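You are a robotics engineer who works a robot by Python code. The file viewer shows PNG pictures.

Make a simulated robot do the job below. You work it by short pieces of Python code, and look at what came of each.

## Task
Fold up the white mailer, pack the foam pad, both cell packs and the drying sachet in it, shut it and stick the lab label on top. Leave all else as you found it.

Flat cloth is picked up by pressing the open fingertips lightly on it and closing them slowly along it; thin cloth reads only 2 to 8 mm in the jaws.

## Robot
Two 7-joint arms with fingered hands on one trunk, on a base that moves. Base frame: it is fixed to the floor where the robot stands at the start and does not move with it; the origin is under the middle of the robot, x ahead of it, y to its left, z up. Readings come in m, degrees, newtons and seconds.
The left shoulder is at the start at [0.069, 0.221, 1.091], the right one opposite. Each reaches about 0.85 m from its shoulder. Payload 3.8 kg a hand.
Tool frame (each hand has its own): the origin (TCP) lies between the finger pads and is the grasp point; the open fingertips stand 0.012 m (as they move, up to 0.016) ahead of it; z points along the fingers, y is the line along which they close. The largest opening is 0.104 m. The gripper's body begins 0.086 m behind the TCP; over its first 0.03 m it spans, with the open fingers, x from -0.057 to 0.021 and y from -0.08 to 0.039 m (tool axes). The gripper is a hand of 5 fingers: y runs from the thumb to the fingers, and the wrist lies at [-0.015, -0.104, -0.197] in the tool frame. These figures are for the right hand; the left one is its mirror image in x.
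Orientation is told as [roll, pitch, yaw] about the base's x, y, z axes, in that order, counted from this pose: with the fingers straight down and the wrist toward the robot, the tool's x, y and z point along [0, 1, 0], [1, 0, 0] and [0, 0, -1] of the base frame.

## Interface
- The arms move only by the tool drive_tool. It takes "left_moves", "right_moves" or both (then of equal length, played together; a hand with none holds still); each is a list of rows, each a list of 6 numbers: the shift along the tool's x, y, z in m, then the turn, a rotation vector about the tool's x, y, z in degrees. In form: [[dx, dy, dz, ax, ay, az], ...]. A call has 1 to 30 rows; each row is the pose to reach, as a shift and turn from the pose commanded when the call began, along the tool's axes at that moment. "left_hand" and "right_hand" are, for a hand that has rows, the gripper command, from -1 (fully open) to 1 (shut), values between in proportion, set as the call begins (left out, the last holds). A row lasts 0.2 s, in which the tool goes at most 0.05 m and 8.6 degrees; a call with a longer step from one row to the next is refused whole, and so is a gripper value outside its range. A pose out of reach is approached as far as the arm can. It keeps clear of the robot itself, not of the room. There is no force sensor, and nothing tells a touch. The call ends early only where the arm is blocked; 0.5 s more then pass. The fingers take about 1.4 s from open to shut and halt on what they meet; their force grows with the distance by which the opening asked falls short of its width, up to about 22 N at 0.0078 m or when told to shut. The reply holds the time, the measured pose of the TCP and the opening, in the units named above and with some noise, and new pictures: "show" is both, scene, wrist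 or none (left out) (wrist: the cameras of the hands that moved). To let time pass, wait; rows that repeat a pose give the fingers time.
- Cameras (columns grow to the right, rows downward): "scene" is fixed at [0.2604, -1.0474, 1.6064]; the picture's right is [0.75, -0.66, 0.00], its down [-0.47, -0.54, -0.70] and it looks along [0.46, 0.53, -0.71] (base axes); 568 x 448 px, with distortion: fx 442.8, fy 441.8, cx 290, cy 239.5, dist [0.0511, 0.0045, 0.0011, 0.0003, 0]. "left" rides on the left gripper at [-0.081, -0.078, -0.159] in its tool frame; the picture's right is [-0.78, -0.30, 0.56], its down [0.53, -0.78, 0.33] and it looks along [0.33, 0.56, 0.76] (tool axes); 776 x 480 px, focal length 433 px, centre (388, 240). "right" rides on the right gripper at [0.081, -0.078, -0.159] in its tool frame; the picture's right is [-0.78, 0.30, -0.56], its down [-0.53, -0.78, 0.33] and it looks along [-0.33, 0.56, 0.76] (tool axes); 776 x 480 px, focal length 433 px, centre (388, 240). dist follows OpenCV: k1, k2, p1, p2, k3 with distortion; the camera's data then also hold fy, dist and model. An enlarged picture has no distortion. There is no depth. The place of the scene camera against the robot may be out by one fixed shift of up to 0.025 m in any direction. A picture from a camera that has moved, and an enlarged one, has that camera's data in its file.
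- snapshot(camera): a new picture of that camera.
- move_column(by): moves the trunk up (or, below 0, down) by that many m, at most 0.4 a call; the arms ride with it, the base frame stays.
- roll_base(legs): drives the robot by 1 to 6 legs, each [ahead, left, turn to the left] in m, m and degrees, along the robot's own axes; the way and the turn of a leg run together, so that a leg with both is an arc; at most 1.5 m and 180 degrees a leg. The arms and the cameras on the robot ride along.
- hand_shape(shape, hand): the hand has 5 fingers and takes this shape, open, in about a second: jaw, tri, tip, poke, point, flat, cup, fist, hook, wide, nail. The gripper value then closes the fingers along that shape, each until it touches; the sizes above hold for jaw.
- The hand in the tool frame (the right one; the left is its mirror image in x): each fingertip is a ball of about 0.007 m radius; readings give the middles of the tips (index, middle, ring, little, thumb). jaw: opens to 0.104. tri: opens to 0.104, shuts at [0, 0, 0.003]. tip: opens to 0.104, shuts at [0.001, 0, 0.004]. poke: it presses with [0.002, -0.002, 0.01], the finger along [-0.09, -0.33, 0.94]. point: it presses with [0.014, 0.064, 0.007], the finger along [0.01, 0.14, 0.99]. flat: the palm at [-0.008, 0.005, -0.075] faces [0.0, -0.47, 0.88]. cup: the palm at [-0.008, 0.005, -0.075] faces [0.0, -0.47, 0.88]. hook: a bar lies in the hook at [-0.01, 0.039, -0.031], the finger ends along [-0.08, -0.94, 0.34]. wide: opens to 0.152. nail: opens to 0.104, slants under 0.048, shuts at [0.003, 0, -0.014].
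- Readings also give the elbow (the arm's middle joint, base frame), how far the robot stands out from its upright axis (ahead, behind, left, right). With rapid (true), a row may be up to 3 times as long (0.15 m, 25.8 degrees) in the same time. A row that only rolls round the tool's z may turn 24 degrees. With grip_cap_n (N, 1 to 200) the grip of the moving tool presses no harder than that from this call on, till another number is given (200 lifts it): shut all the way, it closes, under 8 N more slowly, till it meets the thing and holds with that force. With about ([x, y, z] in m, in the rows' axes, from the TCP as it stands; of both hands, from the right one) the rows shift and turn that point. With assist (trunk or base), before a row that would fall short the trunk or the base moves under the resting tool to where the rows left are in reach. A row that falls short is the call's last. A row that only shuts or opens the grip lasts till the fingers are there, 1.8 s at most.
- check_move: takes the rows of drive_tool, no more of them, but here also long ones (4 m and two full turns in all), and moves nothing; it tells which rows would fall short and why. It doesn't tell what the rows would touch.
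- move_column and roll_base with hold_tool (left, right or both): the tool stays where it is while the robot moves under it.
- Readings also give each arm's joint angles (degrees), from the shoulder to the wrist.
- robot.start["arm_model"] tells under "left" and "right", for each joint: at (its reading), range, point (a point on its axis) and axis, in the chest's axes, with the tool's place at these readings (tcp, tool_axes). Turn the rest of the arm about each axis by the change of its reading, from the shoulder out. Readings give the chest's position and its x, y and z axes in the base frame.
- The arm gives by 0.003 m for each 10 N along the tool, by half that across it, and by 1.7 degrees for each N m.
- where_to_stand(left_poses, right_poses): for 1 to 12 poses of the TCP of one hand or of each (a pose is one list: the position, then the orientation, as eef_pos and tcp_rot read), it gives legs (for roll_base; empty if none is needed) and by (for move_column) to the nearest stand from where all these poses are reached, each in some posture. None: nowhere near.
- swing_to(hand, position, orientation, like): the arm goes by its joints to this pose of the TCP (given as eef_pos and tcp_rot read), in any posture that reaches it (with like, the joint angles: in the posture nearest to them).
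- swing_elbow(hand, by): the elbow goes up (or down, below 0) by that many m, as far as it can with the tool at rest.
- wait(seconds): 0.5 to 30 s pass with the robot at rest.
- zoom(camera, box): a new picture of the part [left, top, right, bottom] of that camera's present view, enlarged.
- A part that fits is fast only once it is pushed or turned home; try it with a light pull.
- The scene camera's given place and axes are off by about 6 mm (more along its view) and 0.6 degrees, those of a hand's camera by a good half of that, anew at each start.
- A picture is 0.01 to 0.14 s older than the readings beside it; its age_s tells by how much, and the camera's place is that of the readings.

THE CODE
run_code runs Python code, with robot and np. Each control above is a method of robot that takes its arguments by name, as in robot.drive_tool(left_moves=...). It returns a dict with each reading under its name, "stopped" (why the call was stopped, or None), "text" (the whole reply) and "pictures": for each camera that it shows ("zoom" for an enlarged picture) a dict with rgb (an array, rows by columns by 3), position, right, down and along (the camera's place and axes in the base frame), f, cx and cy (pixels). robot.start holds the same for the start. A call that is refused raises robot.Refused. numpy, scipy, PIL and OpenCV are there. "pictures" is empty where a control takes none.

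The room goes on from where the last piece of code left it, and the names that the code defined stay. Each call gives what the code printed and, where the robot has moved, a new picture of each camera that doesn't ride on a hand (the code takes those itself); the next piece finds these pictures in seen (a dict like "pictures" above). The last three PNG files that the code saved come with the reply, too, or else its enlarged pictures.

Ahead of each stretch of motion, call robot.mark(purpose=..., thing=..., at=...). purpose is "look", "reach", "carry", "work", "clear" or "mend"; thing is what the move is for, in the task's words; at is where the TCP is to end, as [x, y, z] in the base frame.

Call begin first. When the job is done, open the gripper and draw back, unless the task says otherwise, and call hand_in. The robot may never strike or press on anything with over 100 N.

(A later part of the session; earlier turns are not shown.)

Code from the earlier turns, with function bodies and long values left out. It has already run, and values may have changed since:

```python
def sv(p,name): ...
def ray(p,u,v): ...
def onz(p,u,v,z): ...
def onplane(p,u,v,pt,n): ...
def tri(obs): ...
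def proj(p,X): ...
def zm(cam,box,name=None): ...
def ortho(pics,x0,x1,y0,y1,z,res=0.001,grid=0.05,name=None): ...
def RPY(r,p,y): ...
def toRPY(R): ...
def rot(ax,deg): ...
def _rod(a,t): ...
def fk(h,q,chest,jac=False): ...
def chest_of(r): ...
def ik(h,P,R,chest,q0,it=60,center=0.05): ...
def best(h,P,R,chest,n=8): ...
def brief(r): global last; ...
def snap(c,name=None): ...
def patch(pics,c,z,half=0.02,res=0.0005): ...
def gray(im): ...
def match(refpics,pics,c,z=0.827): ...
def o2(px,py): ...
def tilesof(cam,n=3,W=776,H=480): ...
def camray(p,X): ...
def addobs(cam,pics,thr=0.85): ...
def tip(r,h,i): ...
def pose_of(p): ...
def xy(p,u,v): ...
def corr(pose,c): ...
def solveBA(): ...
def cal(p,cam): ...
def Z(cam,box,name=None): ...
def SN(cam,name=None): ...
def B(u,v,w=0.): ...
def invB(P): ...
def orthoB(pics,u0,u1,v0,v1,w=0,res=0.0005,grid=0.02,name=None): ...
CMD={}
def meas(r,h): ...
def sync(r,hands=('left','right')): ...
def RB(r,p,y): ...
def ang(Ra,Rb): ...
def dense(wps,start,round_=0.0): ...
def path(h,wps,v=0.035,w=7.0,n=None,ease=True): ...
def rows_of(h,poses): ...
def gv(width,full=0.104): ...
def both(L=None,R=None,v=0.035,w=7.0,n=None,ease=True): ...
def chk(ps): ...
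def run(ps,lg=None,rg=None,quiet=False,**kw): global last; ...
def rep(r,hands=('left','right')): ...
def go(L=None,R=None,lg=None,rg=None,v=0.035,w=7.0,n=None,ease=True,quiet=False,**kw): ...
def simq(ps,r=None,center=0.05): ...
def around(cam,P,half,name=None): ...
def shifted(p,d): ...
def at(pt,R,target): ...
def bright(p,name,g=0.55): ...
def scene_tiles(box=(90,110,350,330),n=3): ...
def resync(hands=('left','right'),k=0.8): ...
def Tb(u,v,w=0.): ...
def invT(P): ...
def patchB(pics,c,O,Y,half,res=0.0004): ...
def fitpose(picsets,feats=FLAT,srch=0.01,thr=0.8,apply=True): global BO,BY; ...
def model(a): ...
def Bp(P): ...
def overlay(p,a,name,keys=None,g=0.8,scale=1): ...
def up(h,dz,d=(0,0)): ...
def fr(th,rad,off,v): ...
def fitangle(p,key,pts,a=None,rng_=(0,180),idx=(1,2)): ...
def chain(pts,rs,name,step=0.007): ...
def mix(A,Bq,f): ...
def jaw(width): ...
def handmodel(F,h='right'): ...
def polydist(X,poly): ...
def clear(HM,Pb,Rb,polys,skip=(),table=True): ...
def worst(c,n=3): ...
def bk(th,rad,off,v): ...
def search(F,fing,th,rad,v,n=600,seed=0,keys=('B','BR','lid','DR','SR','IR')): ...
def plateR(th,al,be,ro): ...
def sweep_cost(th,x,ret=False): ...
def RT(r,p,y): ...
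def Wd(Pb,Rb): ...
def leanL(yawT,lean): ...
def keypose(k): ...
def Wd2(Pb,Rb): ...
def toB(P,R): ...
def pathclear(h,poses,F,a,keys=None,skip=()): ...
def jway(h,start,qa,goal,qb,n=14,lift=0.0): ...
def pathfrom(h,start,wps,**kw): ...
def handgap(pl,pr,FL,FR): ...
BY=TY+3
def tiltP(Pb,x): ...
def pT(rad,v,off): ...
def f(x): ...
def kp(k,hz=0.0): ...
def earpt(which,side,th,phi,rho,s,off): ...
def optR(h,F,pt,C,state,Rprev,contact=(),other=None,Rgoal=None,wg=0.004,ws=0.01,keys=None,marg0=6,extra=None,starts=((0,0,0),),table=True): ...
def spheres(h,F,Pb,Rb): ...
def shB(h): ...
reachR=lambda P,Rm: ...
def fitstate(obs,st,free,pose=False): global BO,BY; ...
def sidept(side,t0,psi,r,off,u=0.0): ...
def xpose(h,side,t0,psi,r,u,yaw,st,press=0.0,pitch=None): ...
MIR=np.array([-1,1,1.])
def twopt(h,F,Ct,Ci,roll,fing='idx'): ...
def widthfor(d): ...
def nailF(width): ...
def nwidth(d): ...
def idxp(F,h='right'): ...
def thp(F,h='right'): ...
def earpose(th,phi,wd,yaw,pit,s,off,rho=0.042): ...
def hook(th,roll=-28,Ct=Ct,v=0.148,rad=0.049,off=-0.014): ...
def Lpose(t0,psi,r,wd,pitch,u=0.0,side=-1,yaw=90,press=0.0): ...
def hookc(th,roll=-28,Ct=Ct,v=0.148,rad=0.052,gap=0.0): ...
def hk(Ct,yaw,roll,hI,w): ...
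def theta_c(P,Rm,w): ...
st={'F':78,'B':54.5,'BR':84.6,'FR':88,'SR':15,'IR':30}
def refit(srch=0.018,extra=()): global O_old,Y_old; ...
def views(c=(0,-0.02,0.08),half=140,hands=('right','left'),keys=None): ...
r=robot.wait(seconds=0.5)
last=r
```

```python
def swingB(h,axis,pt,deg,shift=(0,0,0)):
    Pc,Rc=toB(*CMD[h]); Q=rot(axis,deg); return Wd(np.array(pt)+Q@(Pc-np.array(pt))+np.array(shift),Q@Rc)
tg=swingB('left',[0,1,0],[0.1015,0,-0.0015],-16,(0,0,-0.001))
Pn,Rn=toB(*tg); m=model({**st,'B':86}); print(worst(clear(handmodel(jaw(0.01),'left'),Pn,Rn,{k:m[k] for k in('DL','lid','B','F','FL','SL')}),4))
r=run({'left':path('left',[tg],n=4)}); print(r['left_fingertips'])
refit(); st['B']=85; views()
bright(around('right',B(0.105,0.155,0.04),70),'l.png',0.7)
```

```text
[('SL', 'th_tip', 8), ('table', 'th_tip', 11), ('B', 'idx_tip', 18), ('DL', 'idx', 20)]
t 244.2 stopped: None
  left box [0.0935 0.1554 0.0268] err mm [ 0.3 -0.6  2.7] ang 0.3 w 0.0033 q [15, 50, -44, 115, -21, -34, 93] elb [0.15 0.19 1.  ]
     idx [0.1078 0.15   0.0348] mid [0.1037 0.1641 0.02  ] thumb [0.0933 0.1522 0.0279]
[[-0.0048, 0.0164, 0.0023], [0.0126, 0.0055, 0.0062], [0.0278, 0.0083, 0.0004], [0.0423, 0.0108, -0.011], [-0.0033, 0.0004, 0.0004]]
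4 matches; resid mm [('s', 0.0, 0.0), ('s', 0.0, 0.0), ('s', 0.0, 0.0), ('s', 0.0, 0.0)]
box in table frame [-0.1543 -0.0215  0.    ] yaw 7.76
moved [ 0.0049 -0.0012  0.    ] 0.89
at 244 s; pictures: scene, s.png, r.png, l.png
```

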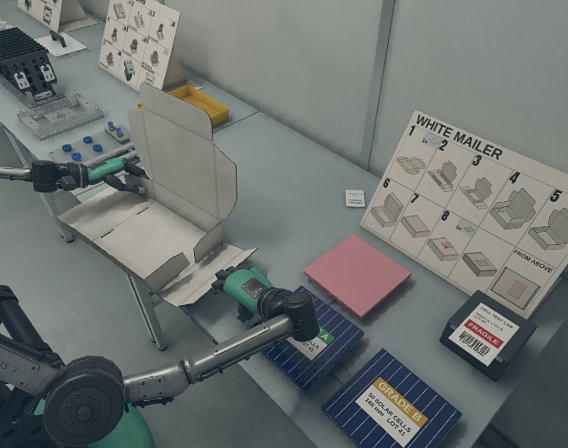

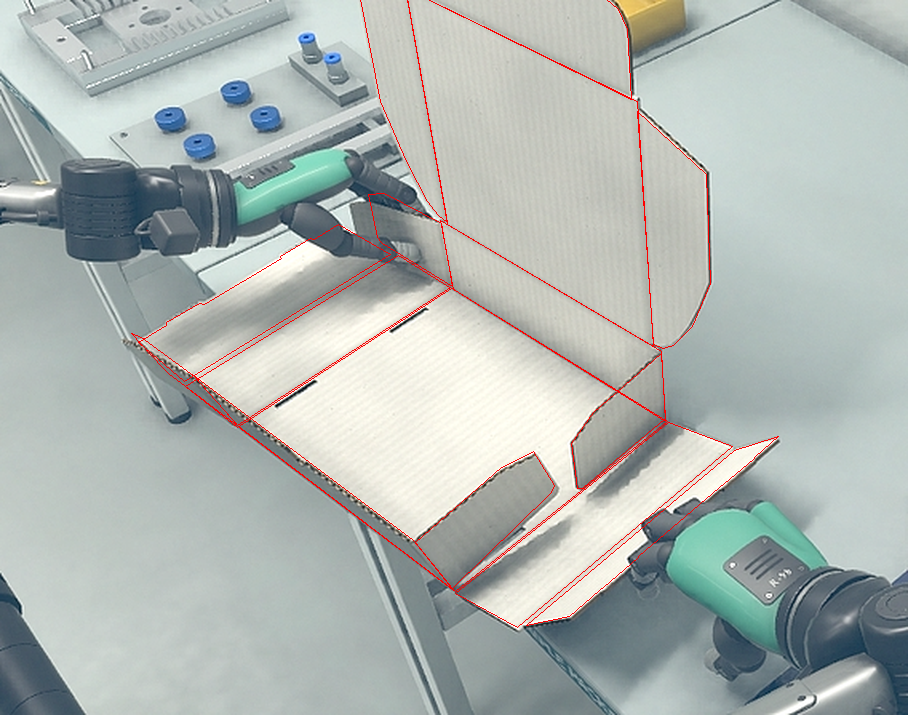

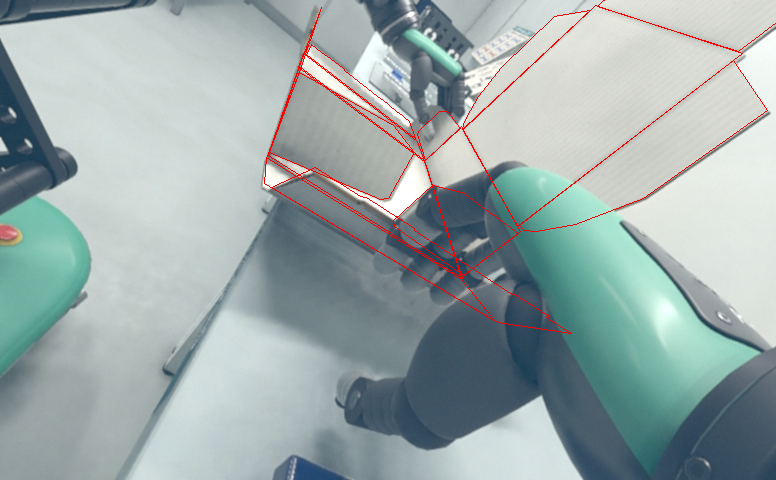

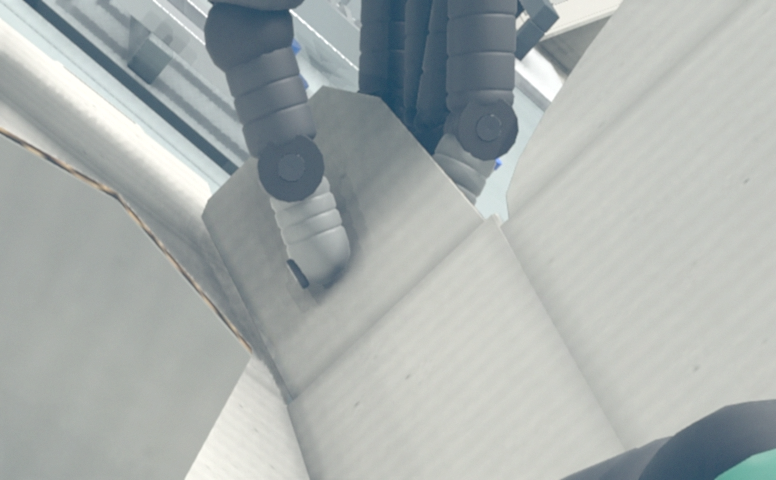

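```python
print(np.round(toB(*CMD['right'])[0],4),np.round(invB(tip(last,'right',1)),4))
seq=[(15,30,.062,.047,-28),(25,43,.056,.047,-29),(35,55,.05,.047,-30),(50,60,.046,.047,-30),(70,67,.043,.047,-29)]
W3=[Wd(*Lpose(*s,u=0.0)[:2]) for s in seq]
first=(W3[0][0]+rot([0,0,1],BY)@np.array([0,-0.004,0]),W3[0][1])
pr_=path('right',[first]+W3[1:],v=0.018,w=6); print(len(pr_))
r=chk({'right':pr_})
if 'every row' in r['text']:
    robot.mark(purpose='work',thing='white mailer: right side wall',at=np.round(pr_[-1][0],3).tolist())
    r=run({'right':pr_}); refit(); st.update(SR=70,IR=67); views(c=(0,-0.06,0.06),half=110)
```

```text
[-0.0399 -0.2894  0.0393] [-0.0275 -0.2608  0.0509]
13
every row is in reach
right fingertips at the last pose, as now bent (base frame): [[0.519, -0.386, 0.93], [0.536, -0.384, 0.931], [0.553, -0.382, 0.934], [0.568, -0.384, 0.945], [0.534, -0.439, 0.901]]
t 247.2 stopped: None
  right box [-0.0121 -0.1481  0.094 ] err mm [-1.1  2.2  0.1] ang 0.5 w 0.0474 q [31, 35, -13, 82, 105, -96, -80] elb [ 0.25 -0.62  0.99]
     idx [-0.0185 -0.1207  0.1049] mid [-0.0017 -0.1183  0.1059] thumb [-0.0118 -0.1741  0.0761]
4 matches; resid mm [('s', 0.0, 0.0), ('s', 0.0, 0.0), ('s', 0.0, 0.0), ('s', 0.0, 0.0)]
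box in table frame [-0.152  -0.0211  0.    ] yaw 8.27
moved [0.0023 0.0001 0.    ] 0.51
at 247 s; pictures: scene, s.png, r.png, l.png
```

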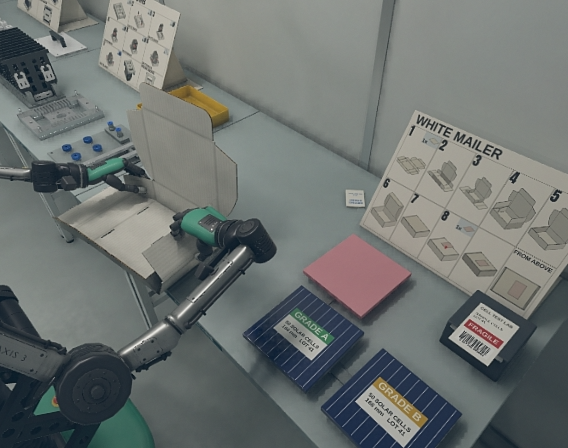

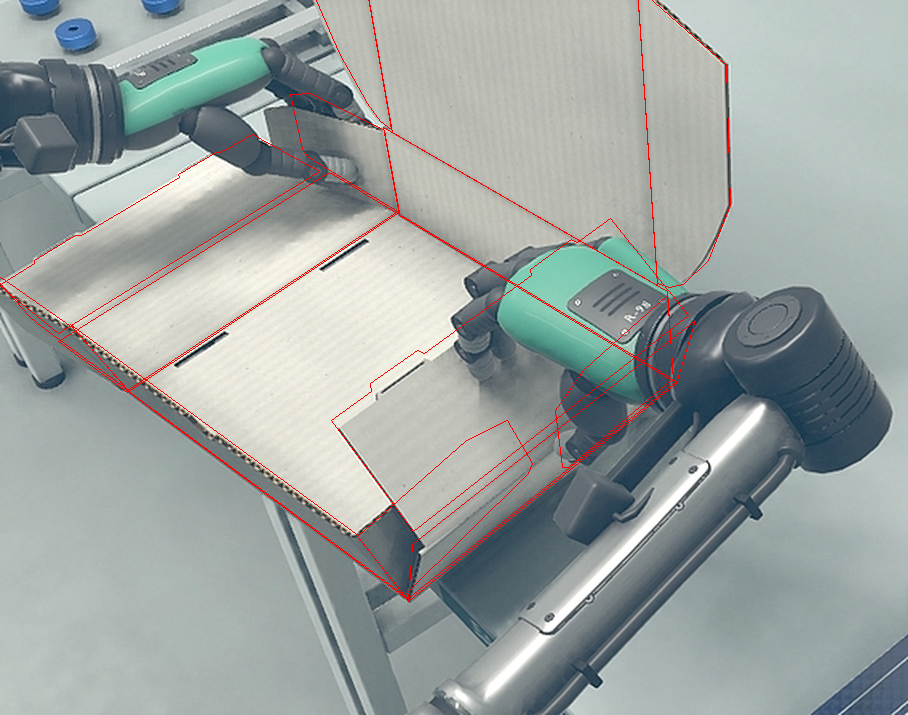

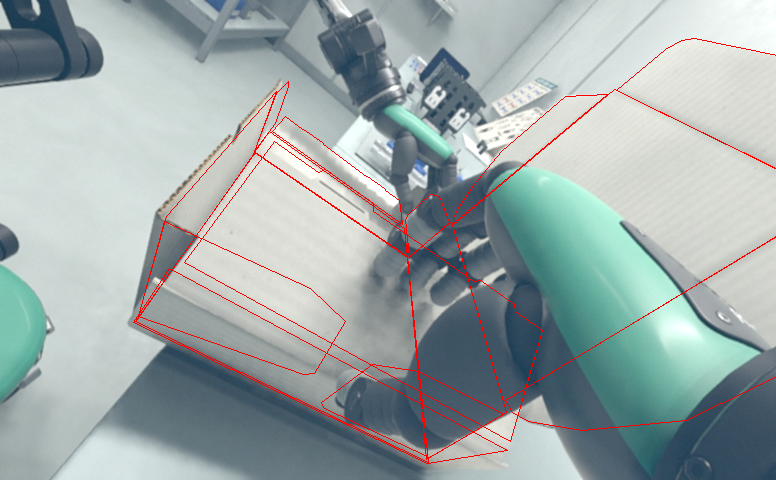

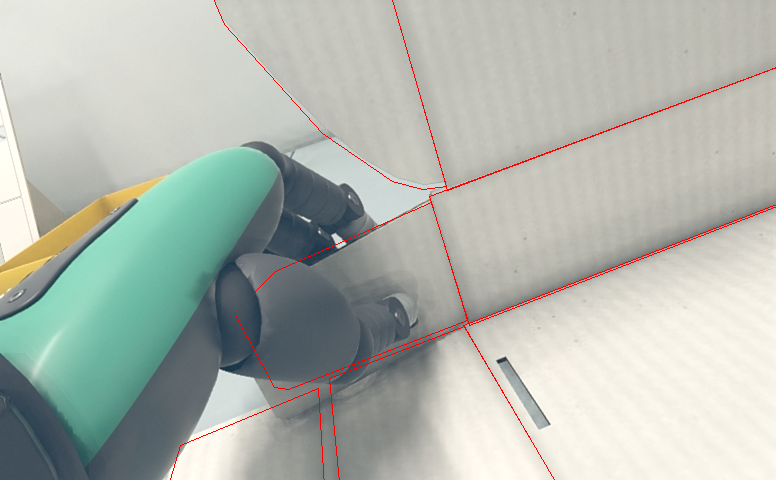

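```python
seq=[(80,76,.043,.047,-32),(89,87,.041,.047,-30),(90,102,.041,.047,-22)]
for s in seq:
    P,Rm,off,M,T=Lpose(*s); print(s,np.round(P,3),np.round(M,3),np.round(T,3),worst(clear(handmodel(jaw(s[3])),P,Rm,model({**st,'SR':s[0],'IR':s[1]})),4))
W3=[Wd(*Lpose(*s,u=0.0)[:2]) for s in seq]
pr_=path('right',W3,v=0.012,w=5); print(len(pr_))
r=chk({'right':pr_})
if 'every row' in r['text']:
    r=run({'right':pr_}); refit(); st.update(SR=90,IR=102,F=85); views(c=(0,-0.08,0.05),half=90,hands=('right',))
    bright(around('right',B(-0.09,-0.11,0.05),130),'l.png',0.8)
```

```text
(80, 76, 0.043, 0.047, -32) [-0.011 -0.126  0.085] [ 0.    -0.098  0.097] [-0.011 -0.151  0.066] [('IR', 'mid_tip', 0), ('SR', 'th_tip', 5), ('FR', 'th_tip', 17), ('BR', 'th_tip', 21)]
(89, 87, 0.041, 0.047, -30) [-0.011 -0.11   0.072] [ 0.    -0.082  0.084] [-0.011 -0.136  0.054] [('IR', 'mid_tip', 0), ('SR', 'th_tip', 1), ('FR', 'th_tip', 1), ('BR', 'th_tip', 11)]
(90, 102, 0.041, 0.047, -22) [-0.011 -0.108  0.064] [ 0.    -0.078  0.072] [-0.011 -0.136  0.05 ] [('IR', 'mid_tip', 0), ('FR', 'th_tip', 1), ('SR', 'th_tip', 2), ('BR', 'th_tip', 11)]
7
every row is in reach
right fingertips at the last pose, as now bent (base frame): [[0.515, -0.344, 0.896], [0.531, -0.339, 0.897], [0.549, -0.338, 0.9], [0.564, -0.338, 0.912], [0.531, -0.399, 0.874]]
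t 249.1 stopped: None
  right box [-0.0113 -0.1064  0.0645] err mm [-0.3  1.8  0.7] ang 0.6 w 0.0475 q [31, 34, -20, 86, 97, -90, -77] elb [ 0.25 -0.61  0.99]
     idx [-0.0177 -0.0778  0.0719] mid [-0.0004 -0.0773  0.0725] thumb [-0.0111 -0.1344  0.05  ]
5 matches; resid mm [('s', 0.4, 0.3), ('s', 0.0, -0.2), ('s', 0.0, 0.3), ('s', -5.2, -0.6), ('s', -0.3, 9.8)]
box in table frame [-0.151  -0.0211  0.    ] yaw 8.69
moved [ 0.001  -0.0002  0.    ] 0.41
at 249 s; pictures: scene, s.png, r.png, l.png
```

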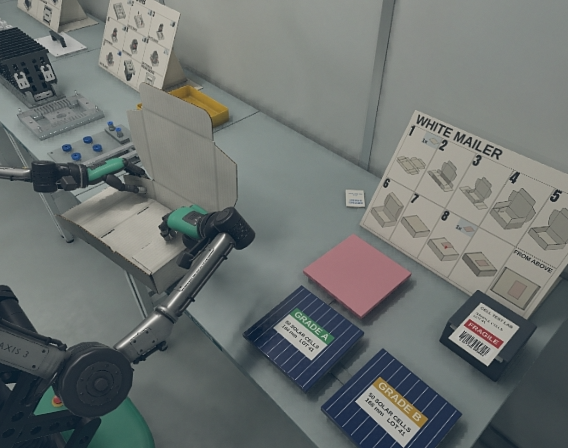

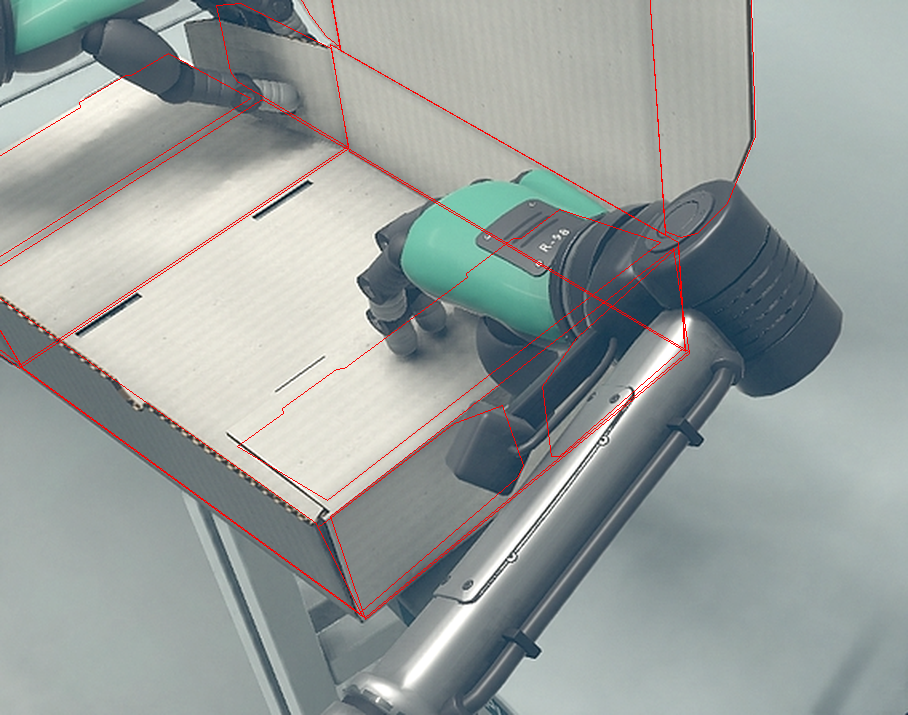

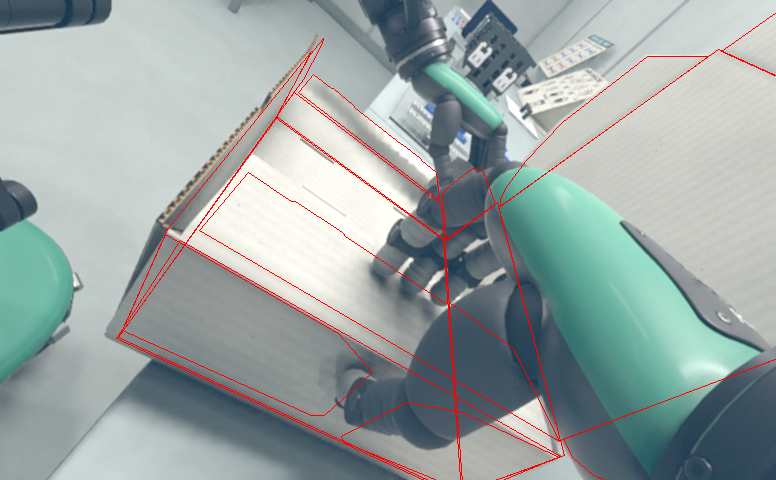

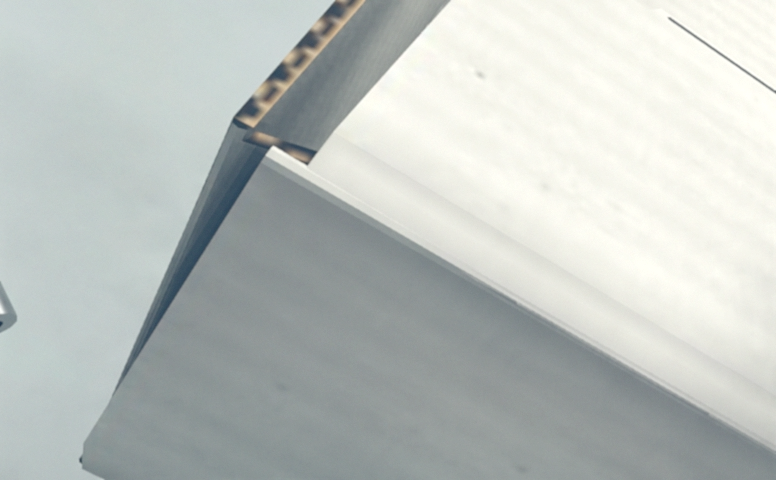

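```python
def rollpose(beta,r,wd,pitch,side=-1,u=0.0,thumb_v=None):
    h='right' if side<0 else 'left'; b=np.radians(beta); F=jaw(wd); Rm=rot([0,0,1],-side*90)@RPY(0,pitch,0); m=np.array(F['mid'][-1])*(MIR if h=='left' else 1)
    M=np.array([u,side*(0.119-r*np.cos(b)-0.0085*np.sin(b)),0.068-r*np.sin(b)+0.0085*np.cos(b)]); P=M-Rm@m; T=P+Rm@thp(F,h)
    if thumb_v is not None: d=np.array([0,side*thumb_v-T[1],0]); P=P+d; M=M+d; T=T+d
    return P,Rm,M,T
S1=[(18,.043,.047,-16),(34,.046,.047,-7)]; S2=[(72,.043,.018,0)]
for s in S1+S2:
    P,Rm,M,T=rollpose(*s); print(s,np.round(P,4),np.round(M,4),np.round(T,4),worst(clear(handmodel(jaw(s[2])),P,Rm,{k:v for k,v in model({**st,'SR':90,'IR':90+s[0]}).items() if k in('DR','lid','B','F','SR')}),3))
p1=path('right',[Wd(*rollpose(*s)[:2]) for s in S1],n=4)
p2=pathfrom('right',p1[-1],[Wd(*rollpose(*S2[0],thumb_v=0.1345)[:2])],n=3,ease=False)
r=chk({'right':p1+p2})
if 'every row' in r['text']:
    r=run({'right':p1})
    r=run({'right':p2},rg=gv(0.018)); print(r['right_fingertips'])
    st.update(SR=90,IR=160,F=87); views(c=(0,-0.08,0.05),half=90,hands=('right',),keys=['base','SR','IR','F','B'])
    bright(around('right',B(-0.06,-0.11,0.05),160),'l.png',0.8)
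```

```text
(18, 0.043, 0.047, -16) [-0.011  -0.1059  0.0582] [ 0.     -0.0755  0.0628] [-0.011  -0.135   0.0472] [('SR', 'th_tip', 1), ('table', 'th_tip', 42), ('lid', 'lit', 68)]
(34, 0.046, 0.047, -7) [-0.011  -0.1069  0.0496] [ 0.     -0.0761  0.0493] [-0.011  -0.1374  0.0433] [('SR', 'th_tip', 3), ('table', 'th_tip', 38), ('lid', 'lit', 67)]
(72, 0.043, 0.018, 0) [-0.011  -0.1136  0.0337] [ 0.     -0.0976  0.0297] [-0.011  -0.1305  0.0309] [('SR', 'th_tip', -4), ('table', 'mid_tip', 26), ('lid', 'lit', 65)]
every row is in reach
right fingertips at the last pose, as now bent (base frame): [[0.518, -0.353, 0.854], [0.535, -0.349, 0.854], [0.552, -0.345, 0.858], [0.566, -0.341, 0.87], [0.535, -0.412, 0.856]]
t 250.4 stopped: None
  right box [-0.0117 -0.105   0.0567] err mm [-0.7  1.9  7.1] ang 1.2 w 0.0482 q [35, 35, -26, 91, 87, -90, -70] elb [ 0.27 -0.62  1.  ]
     idx [-0.0181 -0.0754  0.057 ] mid [-0.0013 -0.0757  0.0587] thumb [-0.0115 -0.1364  0.0489]
t 251.5 stopped: None
  right box [-0.0101 -0.1158  0.0337] err mm [ 0.9  1.9 -0. ] ang 1.1 w 0.033 q [36, 35, -30, 92, 81, -90, -69] elb [ 0.27 -0.62  1.  ]
     idx [-0.0162 -0.0968  0.0304] mid [ 0.0011 -0.0976  0.0298] thumb [-0.0098 -0.1462  0.0297]
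[[0.0061, 0.0189, 0.0037], [-0.0112, 0.0181, 0.0043], [-0.0274, 0.0184, 0.0005], [-0.0432, 0.0184, -0.0117], [-0.0003, -0.0305, 0.0034]]
at 253 s; pictures: scene, s.png, r.png, l.png
```

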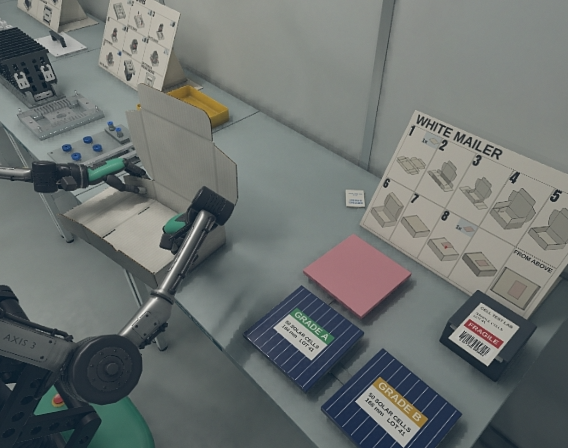

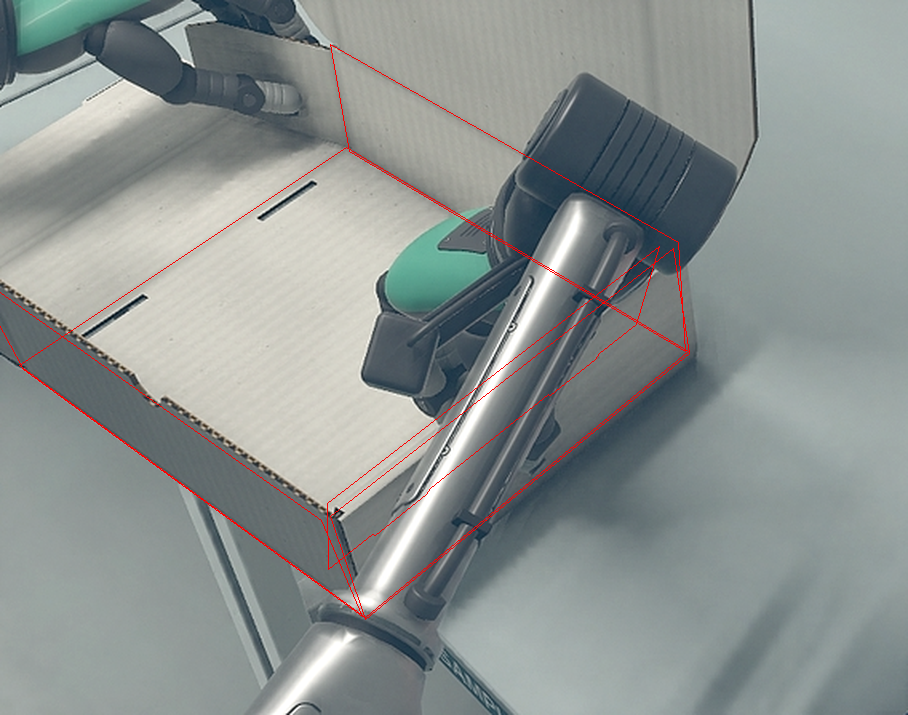

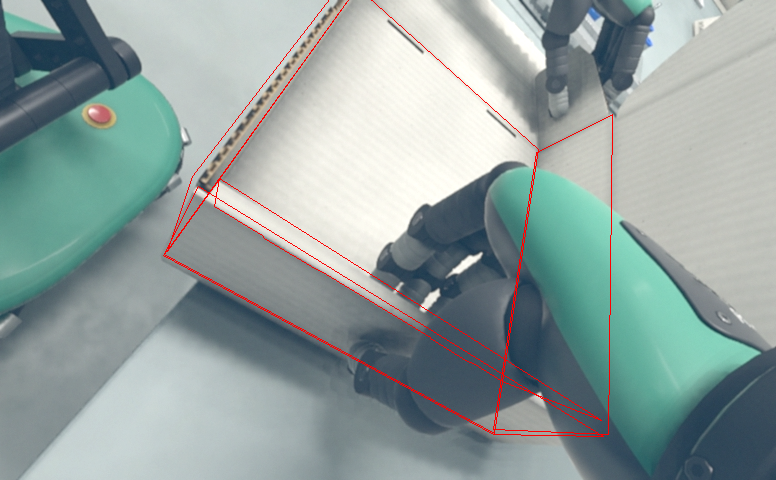

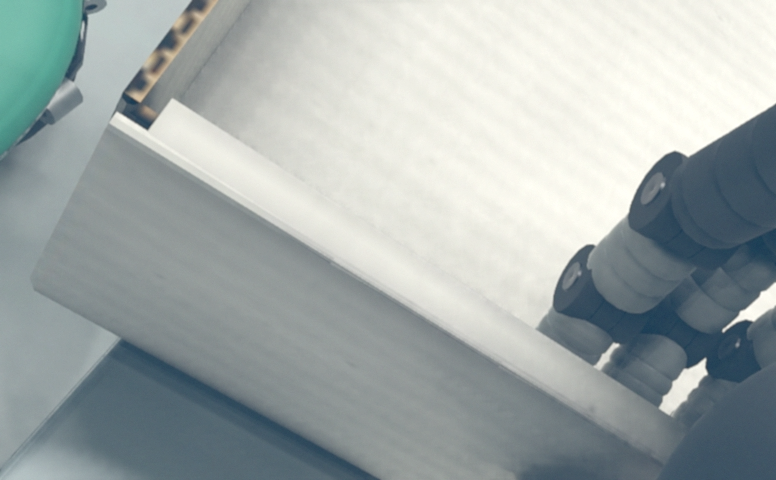

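```python
Rv=rot([0,0,1],90)@RPY(0,0,0)
tg=Wd(np.array([-0.011,-0.1245,0.032]),Rv)
r=run({'right':path('right',[tg],n=2,ease=False)+[tg]*3},rg=1); print(r['right_fingertips']); print(r['text'][:300])
st.update(SR=90,IR=180,F=90,FR=90,BR=90); views(c=(0,-0.06,0.05),half=90,hands=('right',),keys=['base','SR','IR','F','B'])
bright(around('right',B(-0.06,-0.11,0.05),160),'l.png',0.8)
```

```text
t 254.0 stopped: None
  right box [-0.0093 -0.1195  0.0339] err mm [1.7 5.  1.9] ang 0.6 w 0.0164 q [36, 36, -30, 92, 80, -90, -69] elb [ 0.27 -0.62  1.  ]
     idx [-0.0156 -0.1042  0.0292] mid [ 0.0015 -0.1033  0.0295] thumb [-0.0097 -0.1351  0.0315]
[[0.0063, 0.0153, 0.0047], [-0.0108, 0.0162, 0.0046], [-0.0277, 0.0152, -0.0001], [-0.0432, 0.0108, -0.0122], [0.0004, -0.0156, 0.0023]]
time: 254.0
left_eef_pos: [0.5776, -0.0968, 0.8494]
left_tcp_rot: [-25.5, -29.6, 8.9]
left_width: 0.0037
left_shape: jaw
left_fingertips: [[-0.0066, 0.0167, 0.0027], [0.0115, 0.0034, 0.0051], [0.0278, 0.0083, 0.0004], [0.0423, 0.0108, -0.011], [-0.002, -0.0007, 0.0002]]
left_joint angles: [14.7, 49.
at 254 s; pictures: scene, s.png, r.png, l.png
```

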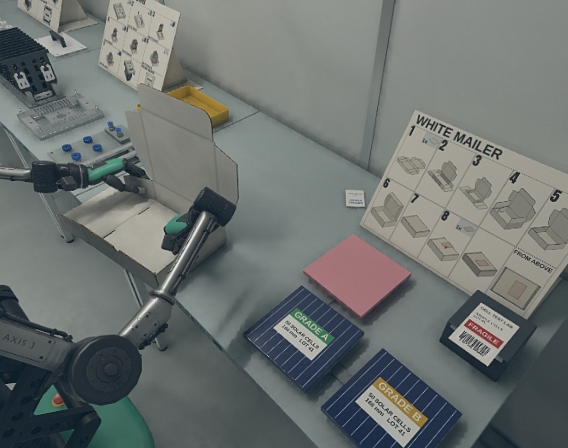

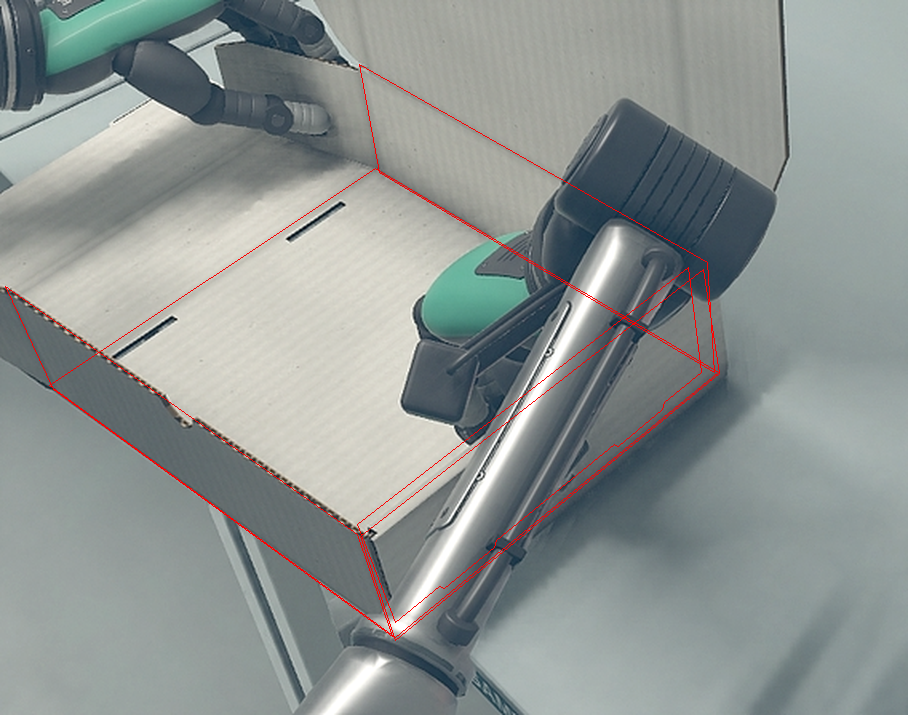

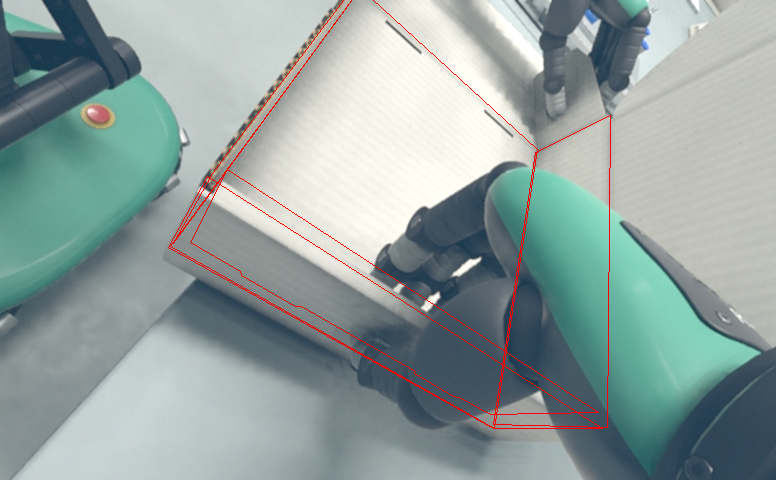

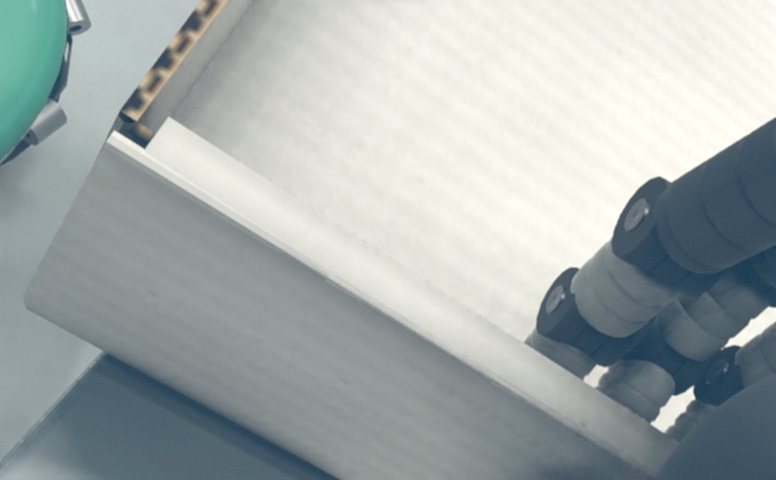

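```python
Rv=rot([0,0,1],90)@RPY(0,-8,0)
tg=Wd(np.array([-0.011,-0.1235,0.0355]),Rv)
r=run({'right':path('right',[tg],n=3,ease=False)+[tg]*2}); print(r['right_fingertips'])
views(c=(0,-0.06,0.05),half=90,hands=('right',),keys=['base','SR','IR','F','B'])
bright(around('right',B(-0.09,-0.12,0.06),70),'l.png',0.8)
```

```text
t 255.1 stopped: None
  right box [-0.0109 -0.1237  0.0348] err mm [ 0.1 -0.2 -0.7] ang 0.4 w 0.0155 q [34, 35, -26, 88, 86, -90, -74] elb [ 0.26 -0.62  1.  ]
     idx [-0.0173 -0.1092  0.033 ] mid [ 0.0005 -0.1078  0.0326] thumb [-0.0107 -0.1388  0.0304]
[[0.0063, 0.0141, 0.0037], [-0.0115, 0.0154, 0.0043], [-0.0277, 0.0152, -0.0001], [-0.0434, 0.0114, -0.0122], [-0.0001, -0.0156, 0.0024]]
at 255 s; pictures: scene, s.png, r.png, l.png
```

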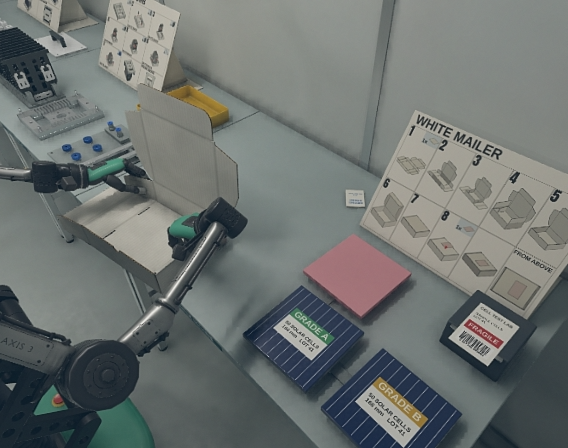

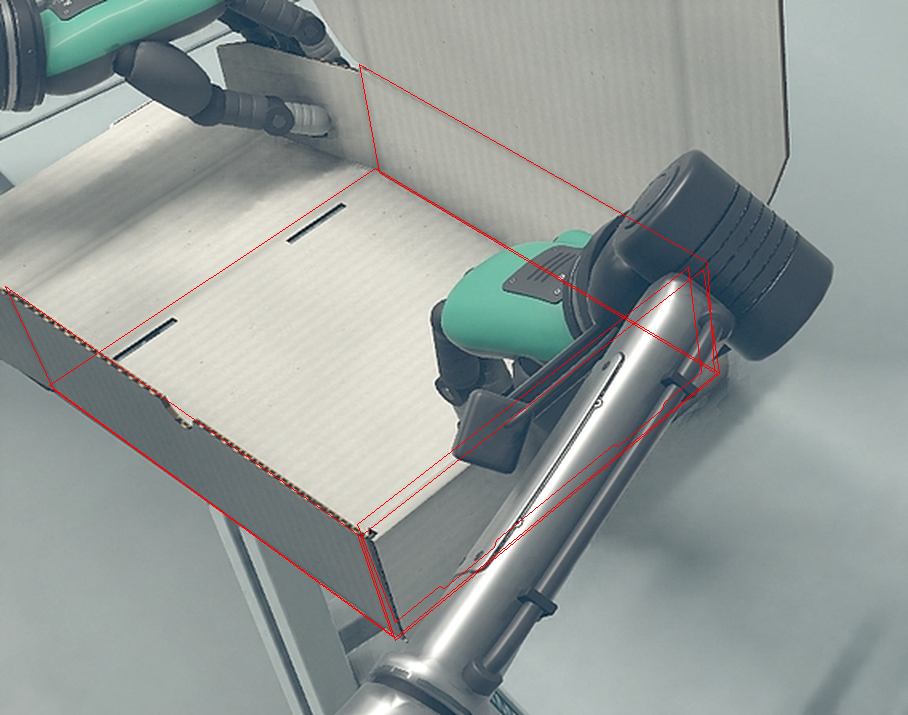

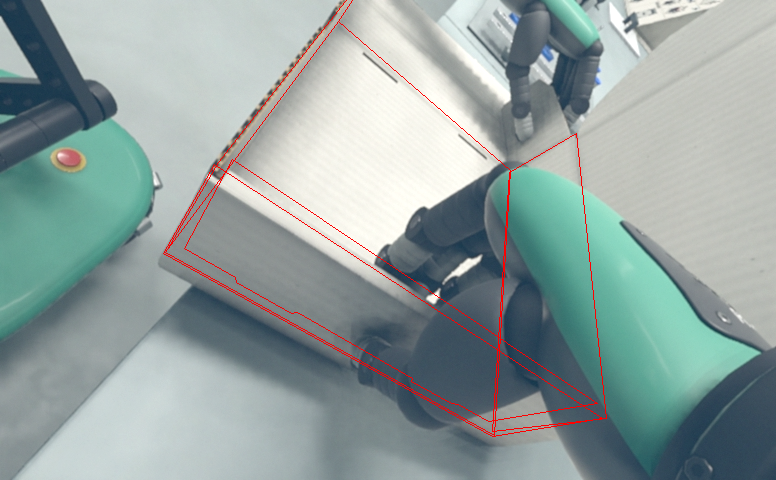

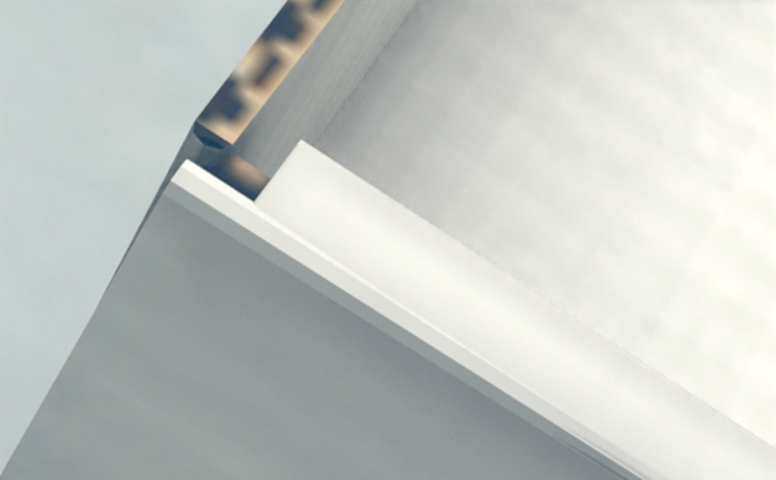

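```python
Rv=rot([0,0,1],90)@RPY(0,-24,0)
tg=Wd(np.array([-0.011,-0.1255,0.0355]),Rv)
r=run({'right':path('right',[tg],n=5,ease=False)+[tg]*2}); print(r['right_fingertips'])
views(c=(0,-0.06,0.05),half=90,hands=('right',),keys=['base','SR','IR','F','B'])
bright(around('right',B(-0.09,-0.12,0.06),70),'l.png',0.8)
```

```text
t 256.6 stopped: None
  right box [-0.0102 -0.1226  0.0372] err mm [0.8 2.9 1.7] ang 0.9 w 0.0162 q [32, 33, -20, 79, 98, -92, -84] elb [ 0.25 -0.61  0.99]
     idx [-0.0167 -0.1082  0.0394] mid [ 0.0011 -0.1066  0.0394] thumb [-0.0111 -0.1364  0.0307]
[[0.0063, 0.0141, 0.0037], [-0.0115, 0.0154, 0.0043], [-0.0267, 0.0147, -0.0002], [-0.0429, 0.0151, -0.0112], [0.0011, -0.0153, 0.0005]]
at 257 s; pictures: scene, s.png, r.png, l.png
```

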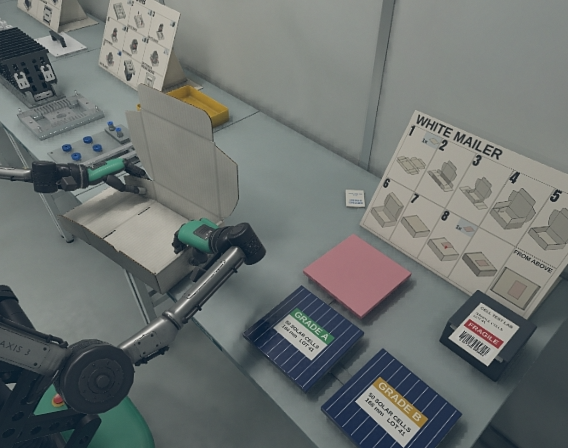

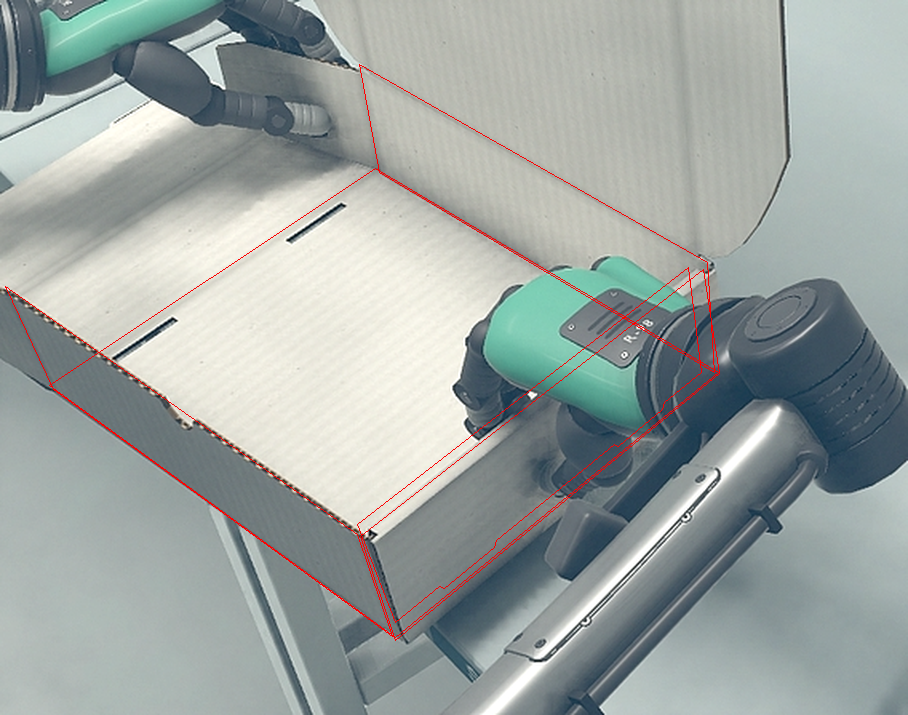

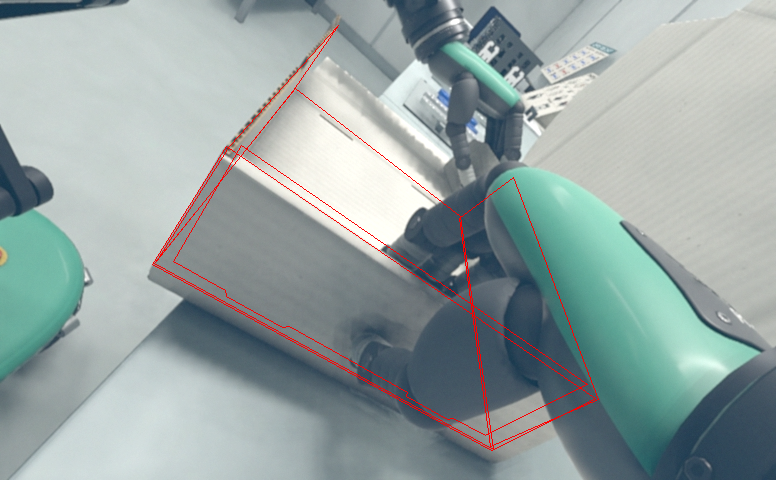

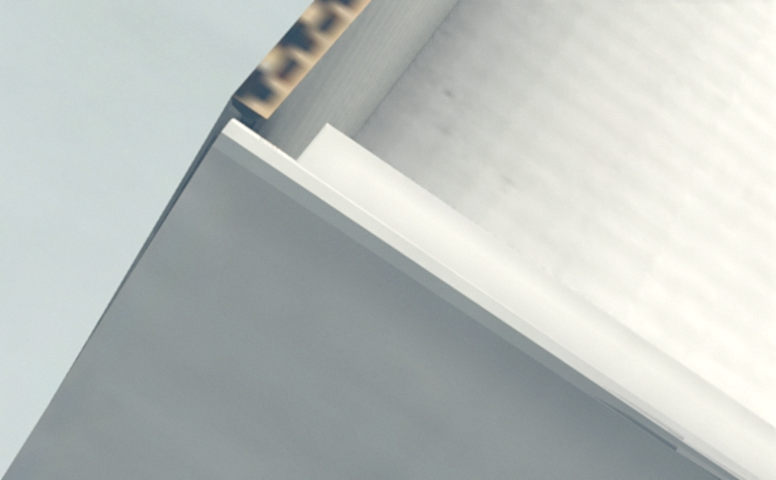

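```python
def Rl_(roll,pitch,yaw): return rot([0,0,1],yaw)@rot([0,1,0],pitch)@rot([1,0,0],roll)@RPY(0,0,0)
st.update(B=87,F=90,BL=15,SR=90,IR=169)
wd=0.06; F=jaw(wd); sw=[]
for phi,s,off,roll,pit,yaw,rho in [(20,0.045,-0.012,-24,-22,0,0.046),(45,0.052,-0.0085,-22,-22,0,0.048),(70,0.055,-0.0085,-20,-23,0,0.049),(95,0.055,-0.0085,-18,-24,-2,0.049),(120,0.056,-0.0085,-15,-25,-4,0.049),(145,0.058,-0.0085,-12,-25,-6,0.049),(168,0.06,-0.008,-10,-25,-8,0.049)]:
    Rm=Rl_(roll,pit,yaw); C=earpt('B',1,87,phi,rho,s,off); P=C-Rm@idxp(F,'left'); sw.append((P,Rm))
    m=model({**st,'BL':phi}); A,nm=handmodel(F,'left'); X=P+A[:,:3]@Rm.T
    d=polydist(X,m['BL'])-A[:,3]; per={k:round(d[np.char.startswith(nm,k)].min()*1000) for k in('idx','mid','ring','lit','th','palm')}
    print(phi,np.round(P,3),'th',np.round(P+Rm@thp(F,'left'),3),per,worst(clear((A,nm),P,Rm,{k:v for k,v in m.items() if k not in('BL',)}),3))
print(np.round(toB(*CMD['left'])[0],4))
```

```text
20 [0.065 0.176 0.031] th [0.031 0.175 0.015] {'idx': -4, 'mid': 12, 'ring': 17, 'lit': 18, 'th': 39, 'palm': 41} [('SL', 'th_tip', 8), ('table', 'th_tip', 11), ('IL', 'th_tip', 21)]
45 [0.039 0.172 0.035] th [0.005 0.171 0.019] {'idx': -2, 'mid': 13, 'ring': 26, 'lit': 36, 'th': 26, 'palm': 50} [('SL', 'th_tip', 11), ('table', 'th_tip', 14), ('IL', 'th_tip', 26)]
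70 [0.021 0.156 0.037] th [-0.013  0.155  0.02 ] {'idx': 0, 'mid': 16, 'ring': 32, 'lit': 49, 'th': 15, 'palm': 55} [('SL', 'th_tip', 12), ('table', 'th_tip', 15), ('base', 'th_tip', 27)]
95 [0.014 0.134 0.037] th [-0.019  0.135  0.019] {'idx': 0, 'mid': 16, 'ring': 32, 'lit': 52, 'th': 23, 'palm': 60} [('SL', 'th_tip', 11), ('base', 'th_tip', 12), ('table', 'th_tip', 14)]
120 [0.018 0.111 0.036] th [-0.015  0.113  0.018] {'idx': 0, 'mid': 12, 'ring': 26, 'lit': 45, 'th': 42, 'palm': 65} [('base', 'th_tip', 9), ('table', 'th_tip', 13), ('SL', 'th_tip', 14)]
145 [0.03  0.09  0.036] th [-0.002  0.093  0.018] {'idx': 0, 'mid': 6, 'ring': 14, 'lit': 29, 'th': 60, 'palm': 69} [('base', 'th_tip', 9), ('table', 'th_tip', 13), ('B', 'ring_tip', 26)]
168 [0.051 0.077 0.035] th [0.018 0.081 0.017] {'idx': 0, 'mid': -3, 'ring': 0, 'lit': 8, 'th': 65, 'palm': 63} [('B', 'ring_tip', 5), ('lid', 'mid', 6), ('base', 'th_tip', 8)]
[0.0898 0.1544 0.0241]
at 257 s; pictures: none, as the robot has not moved
```

```python
p1=[CMD['left']]+path('left',[Wd(*x) for x in sw],v=0.02,w=6)
look=(np.array([-0.005,0.06,0.115]),Rl_(0,-22,-72))
p2=pathfrom('left',p1[-1],[Wd(sw[-1][0]+[-0.018,0.004,0.02],sw[-1][1]),Wd(np.array([0.01,0.08,0.10]),Rl_(-6,-24,-20)),Wd(*look)],v=0.03,w=7.5)
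print(len(p1),len(p2)); print(pathclear('left',p2,jaw(0.06),{**st,'BL':90},keys=['B','lid','DL','F','FL','BL']))
Pr,Rr=meas(last,'right'); relax=(CMD['right'][0]+0.7*(Pr-CMD['right'][0]),CMD['right'][1])
print(handgap(p1+p2,[relax]*len(p1+p2),jaw(0.06),jaw(0.015)))
r=chk({'left':p1+p2})
if 'every row' in r['text']:
    robot.mark(purpose='work',thing='white mailer: left back ear',at=np.round(p1[-1][0],3).tolist())
    r=run({'left':p1,'right':[relax]*len(p1)},lg=gv(0.06))
    overlay(SN('right'),{**st,'BL':168},'r.png',keys=['base','BL','B'])
    robot.mark(purpose='look',thing='white mailer: tabs of the right side wall',at=np.round(p2[-1][0],3).tolist())
    r=run({'left':p2})
    pl=SN('left'); overlay(pl,st,'s.png',keys=['base','IR']); bright(around('left',B(-0.03,-0.11,0.02),130),'l.png',0.8)
```

```text
12 12
[('BL', 'lit_tip', -1), ('BL', 'lit_tip', 17), ('BL', 'th_tip', 33), ('BL', 'th_tip', 42), ('BL', 'th_tip', 43), ('BL', 'th_tip', 44), ('BL', 'th_tip', 45), ('BL', 'th_tip', 45), ('BL', 'th_tip', 46), ('BL', 'th_tip', 48), ('BL', 'th_tip', 49), ('BL', 'th_tip', 50)]
((118, 'idx_tip', 'mid'), 23)
every row is in reach
left fingertips at the last pose, as now bent (base frame): [[0.505, -0.224, 0.944], [0.516, -0.205, 0.937], [0.531, -0.2, 0.944], [0.542, -0.191, 0.955], [0.501, -0.207, 0.939]]
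t 260.3 stopped: None
  left box [0.0536 0.0775 0.0351] err mm [3.1 0.8 0.2] ang 0.4 w 0.059 q [24, 36, -55, 119, -17, -62, 74] elb [0.19 0.13 0.97]
     idx [0.0874 0.0663 0.0482] mid [0.0909 0.0828 0.0458] thumb [0.0205 0.0814 0.0167]
  right box [-0.0091 -0.1215  0.0371] err mm [1.4 2.  0.4] ang 0.5 w 0.0162 q [31, 33, -20, 80, 98, -91, -84] elb [ 0.25 -0.61  0.99]
     idx [-0.0102 -0.1072  0.0394] mid [ 0.0023 -0.1081  0.0396] thumb [-0.0096 -0.134   0.0289]
t 263.2 stopped: None
  left box [-0.0037  0.0604  0.1161] err mm [1.3 0.4 1.1] ang 0.3 w 0.0589 q [58, 58, -71, 121, 73, -30, -7] elb [0.24 0.22 1.1 ]
     idx [0.0018 0.0243 0.1265] mid [0.0179 0.0296 0.1267] thumb [-0.0144  0.0928  0.0993]
at 263 s; pictures: scene, r.png, s.png, l.png
```

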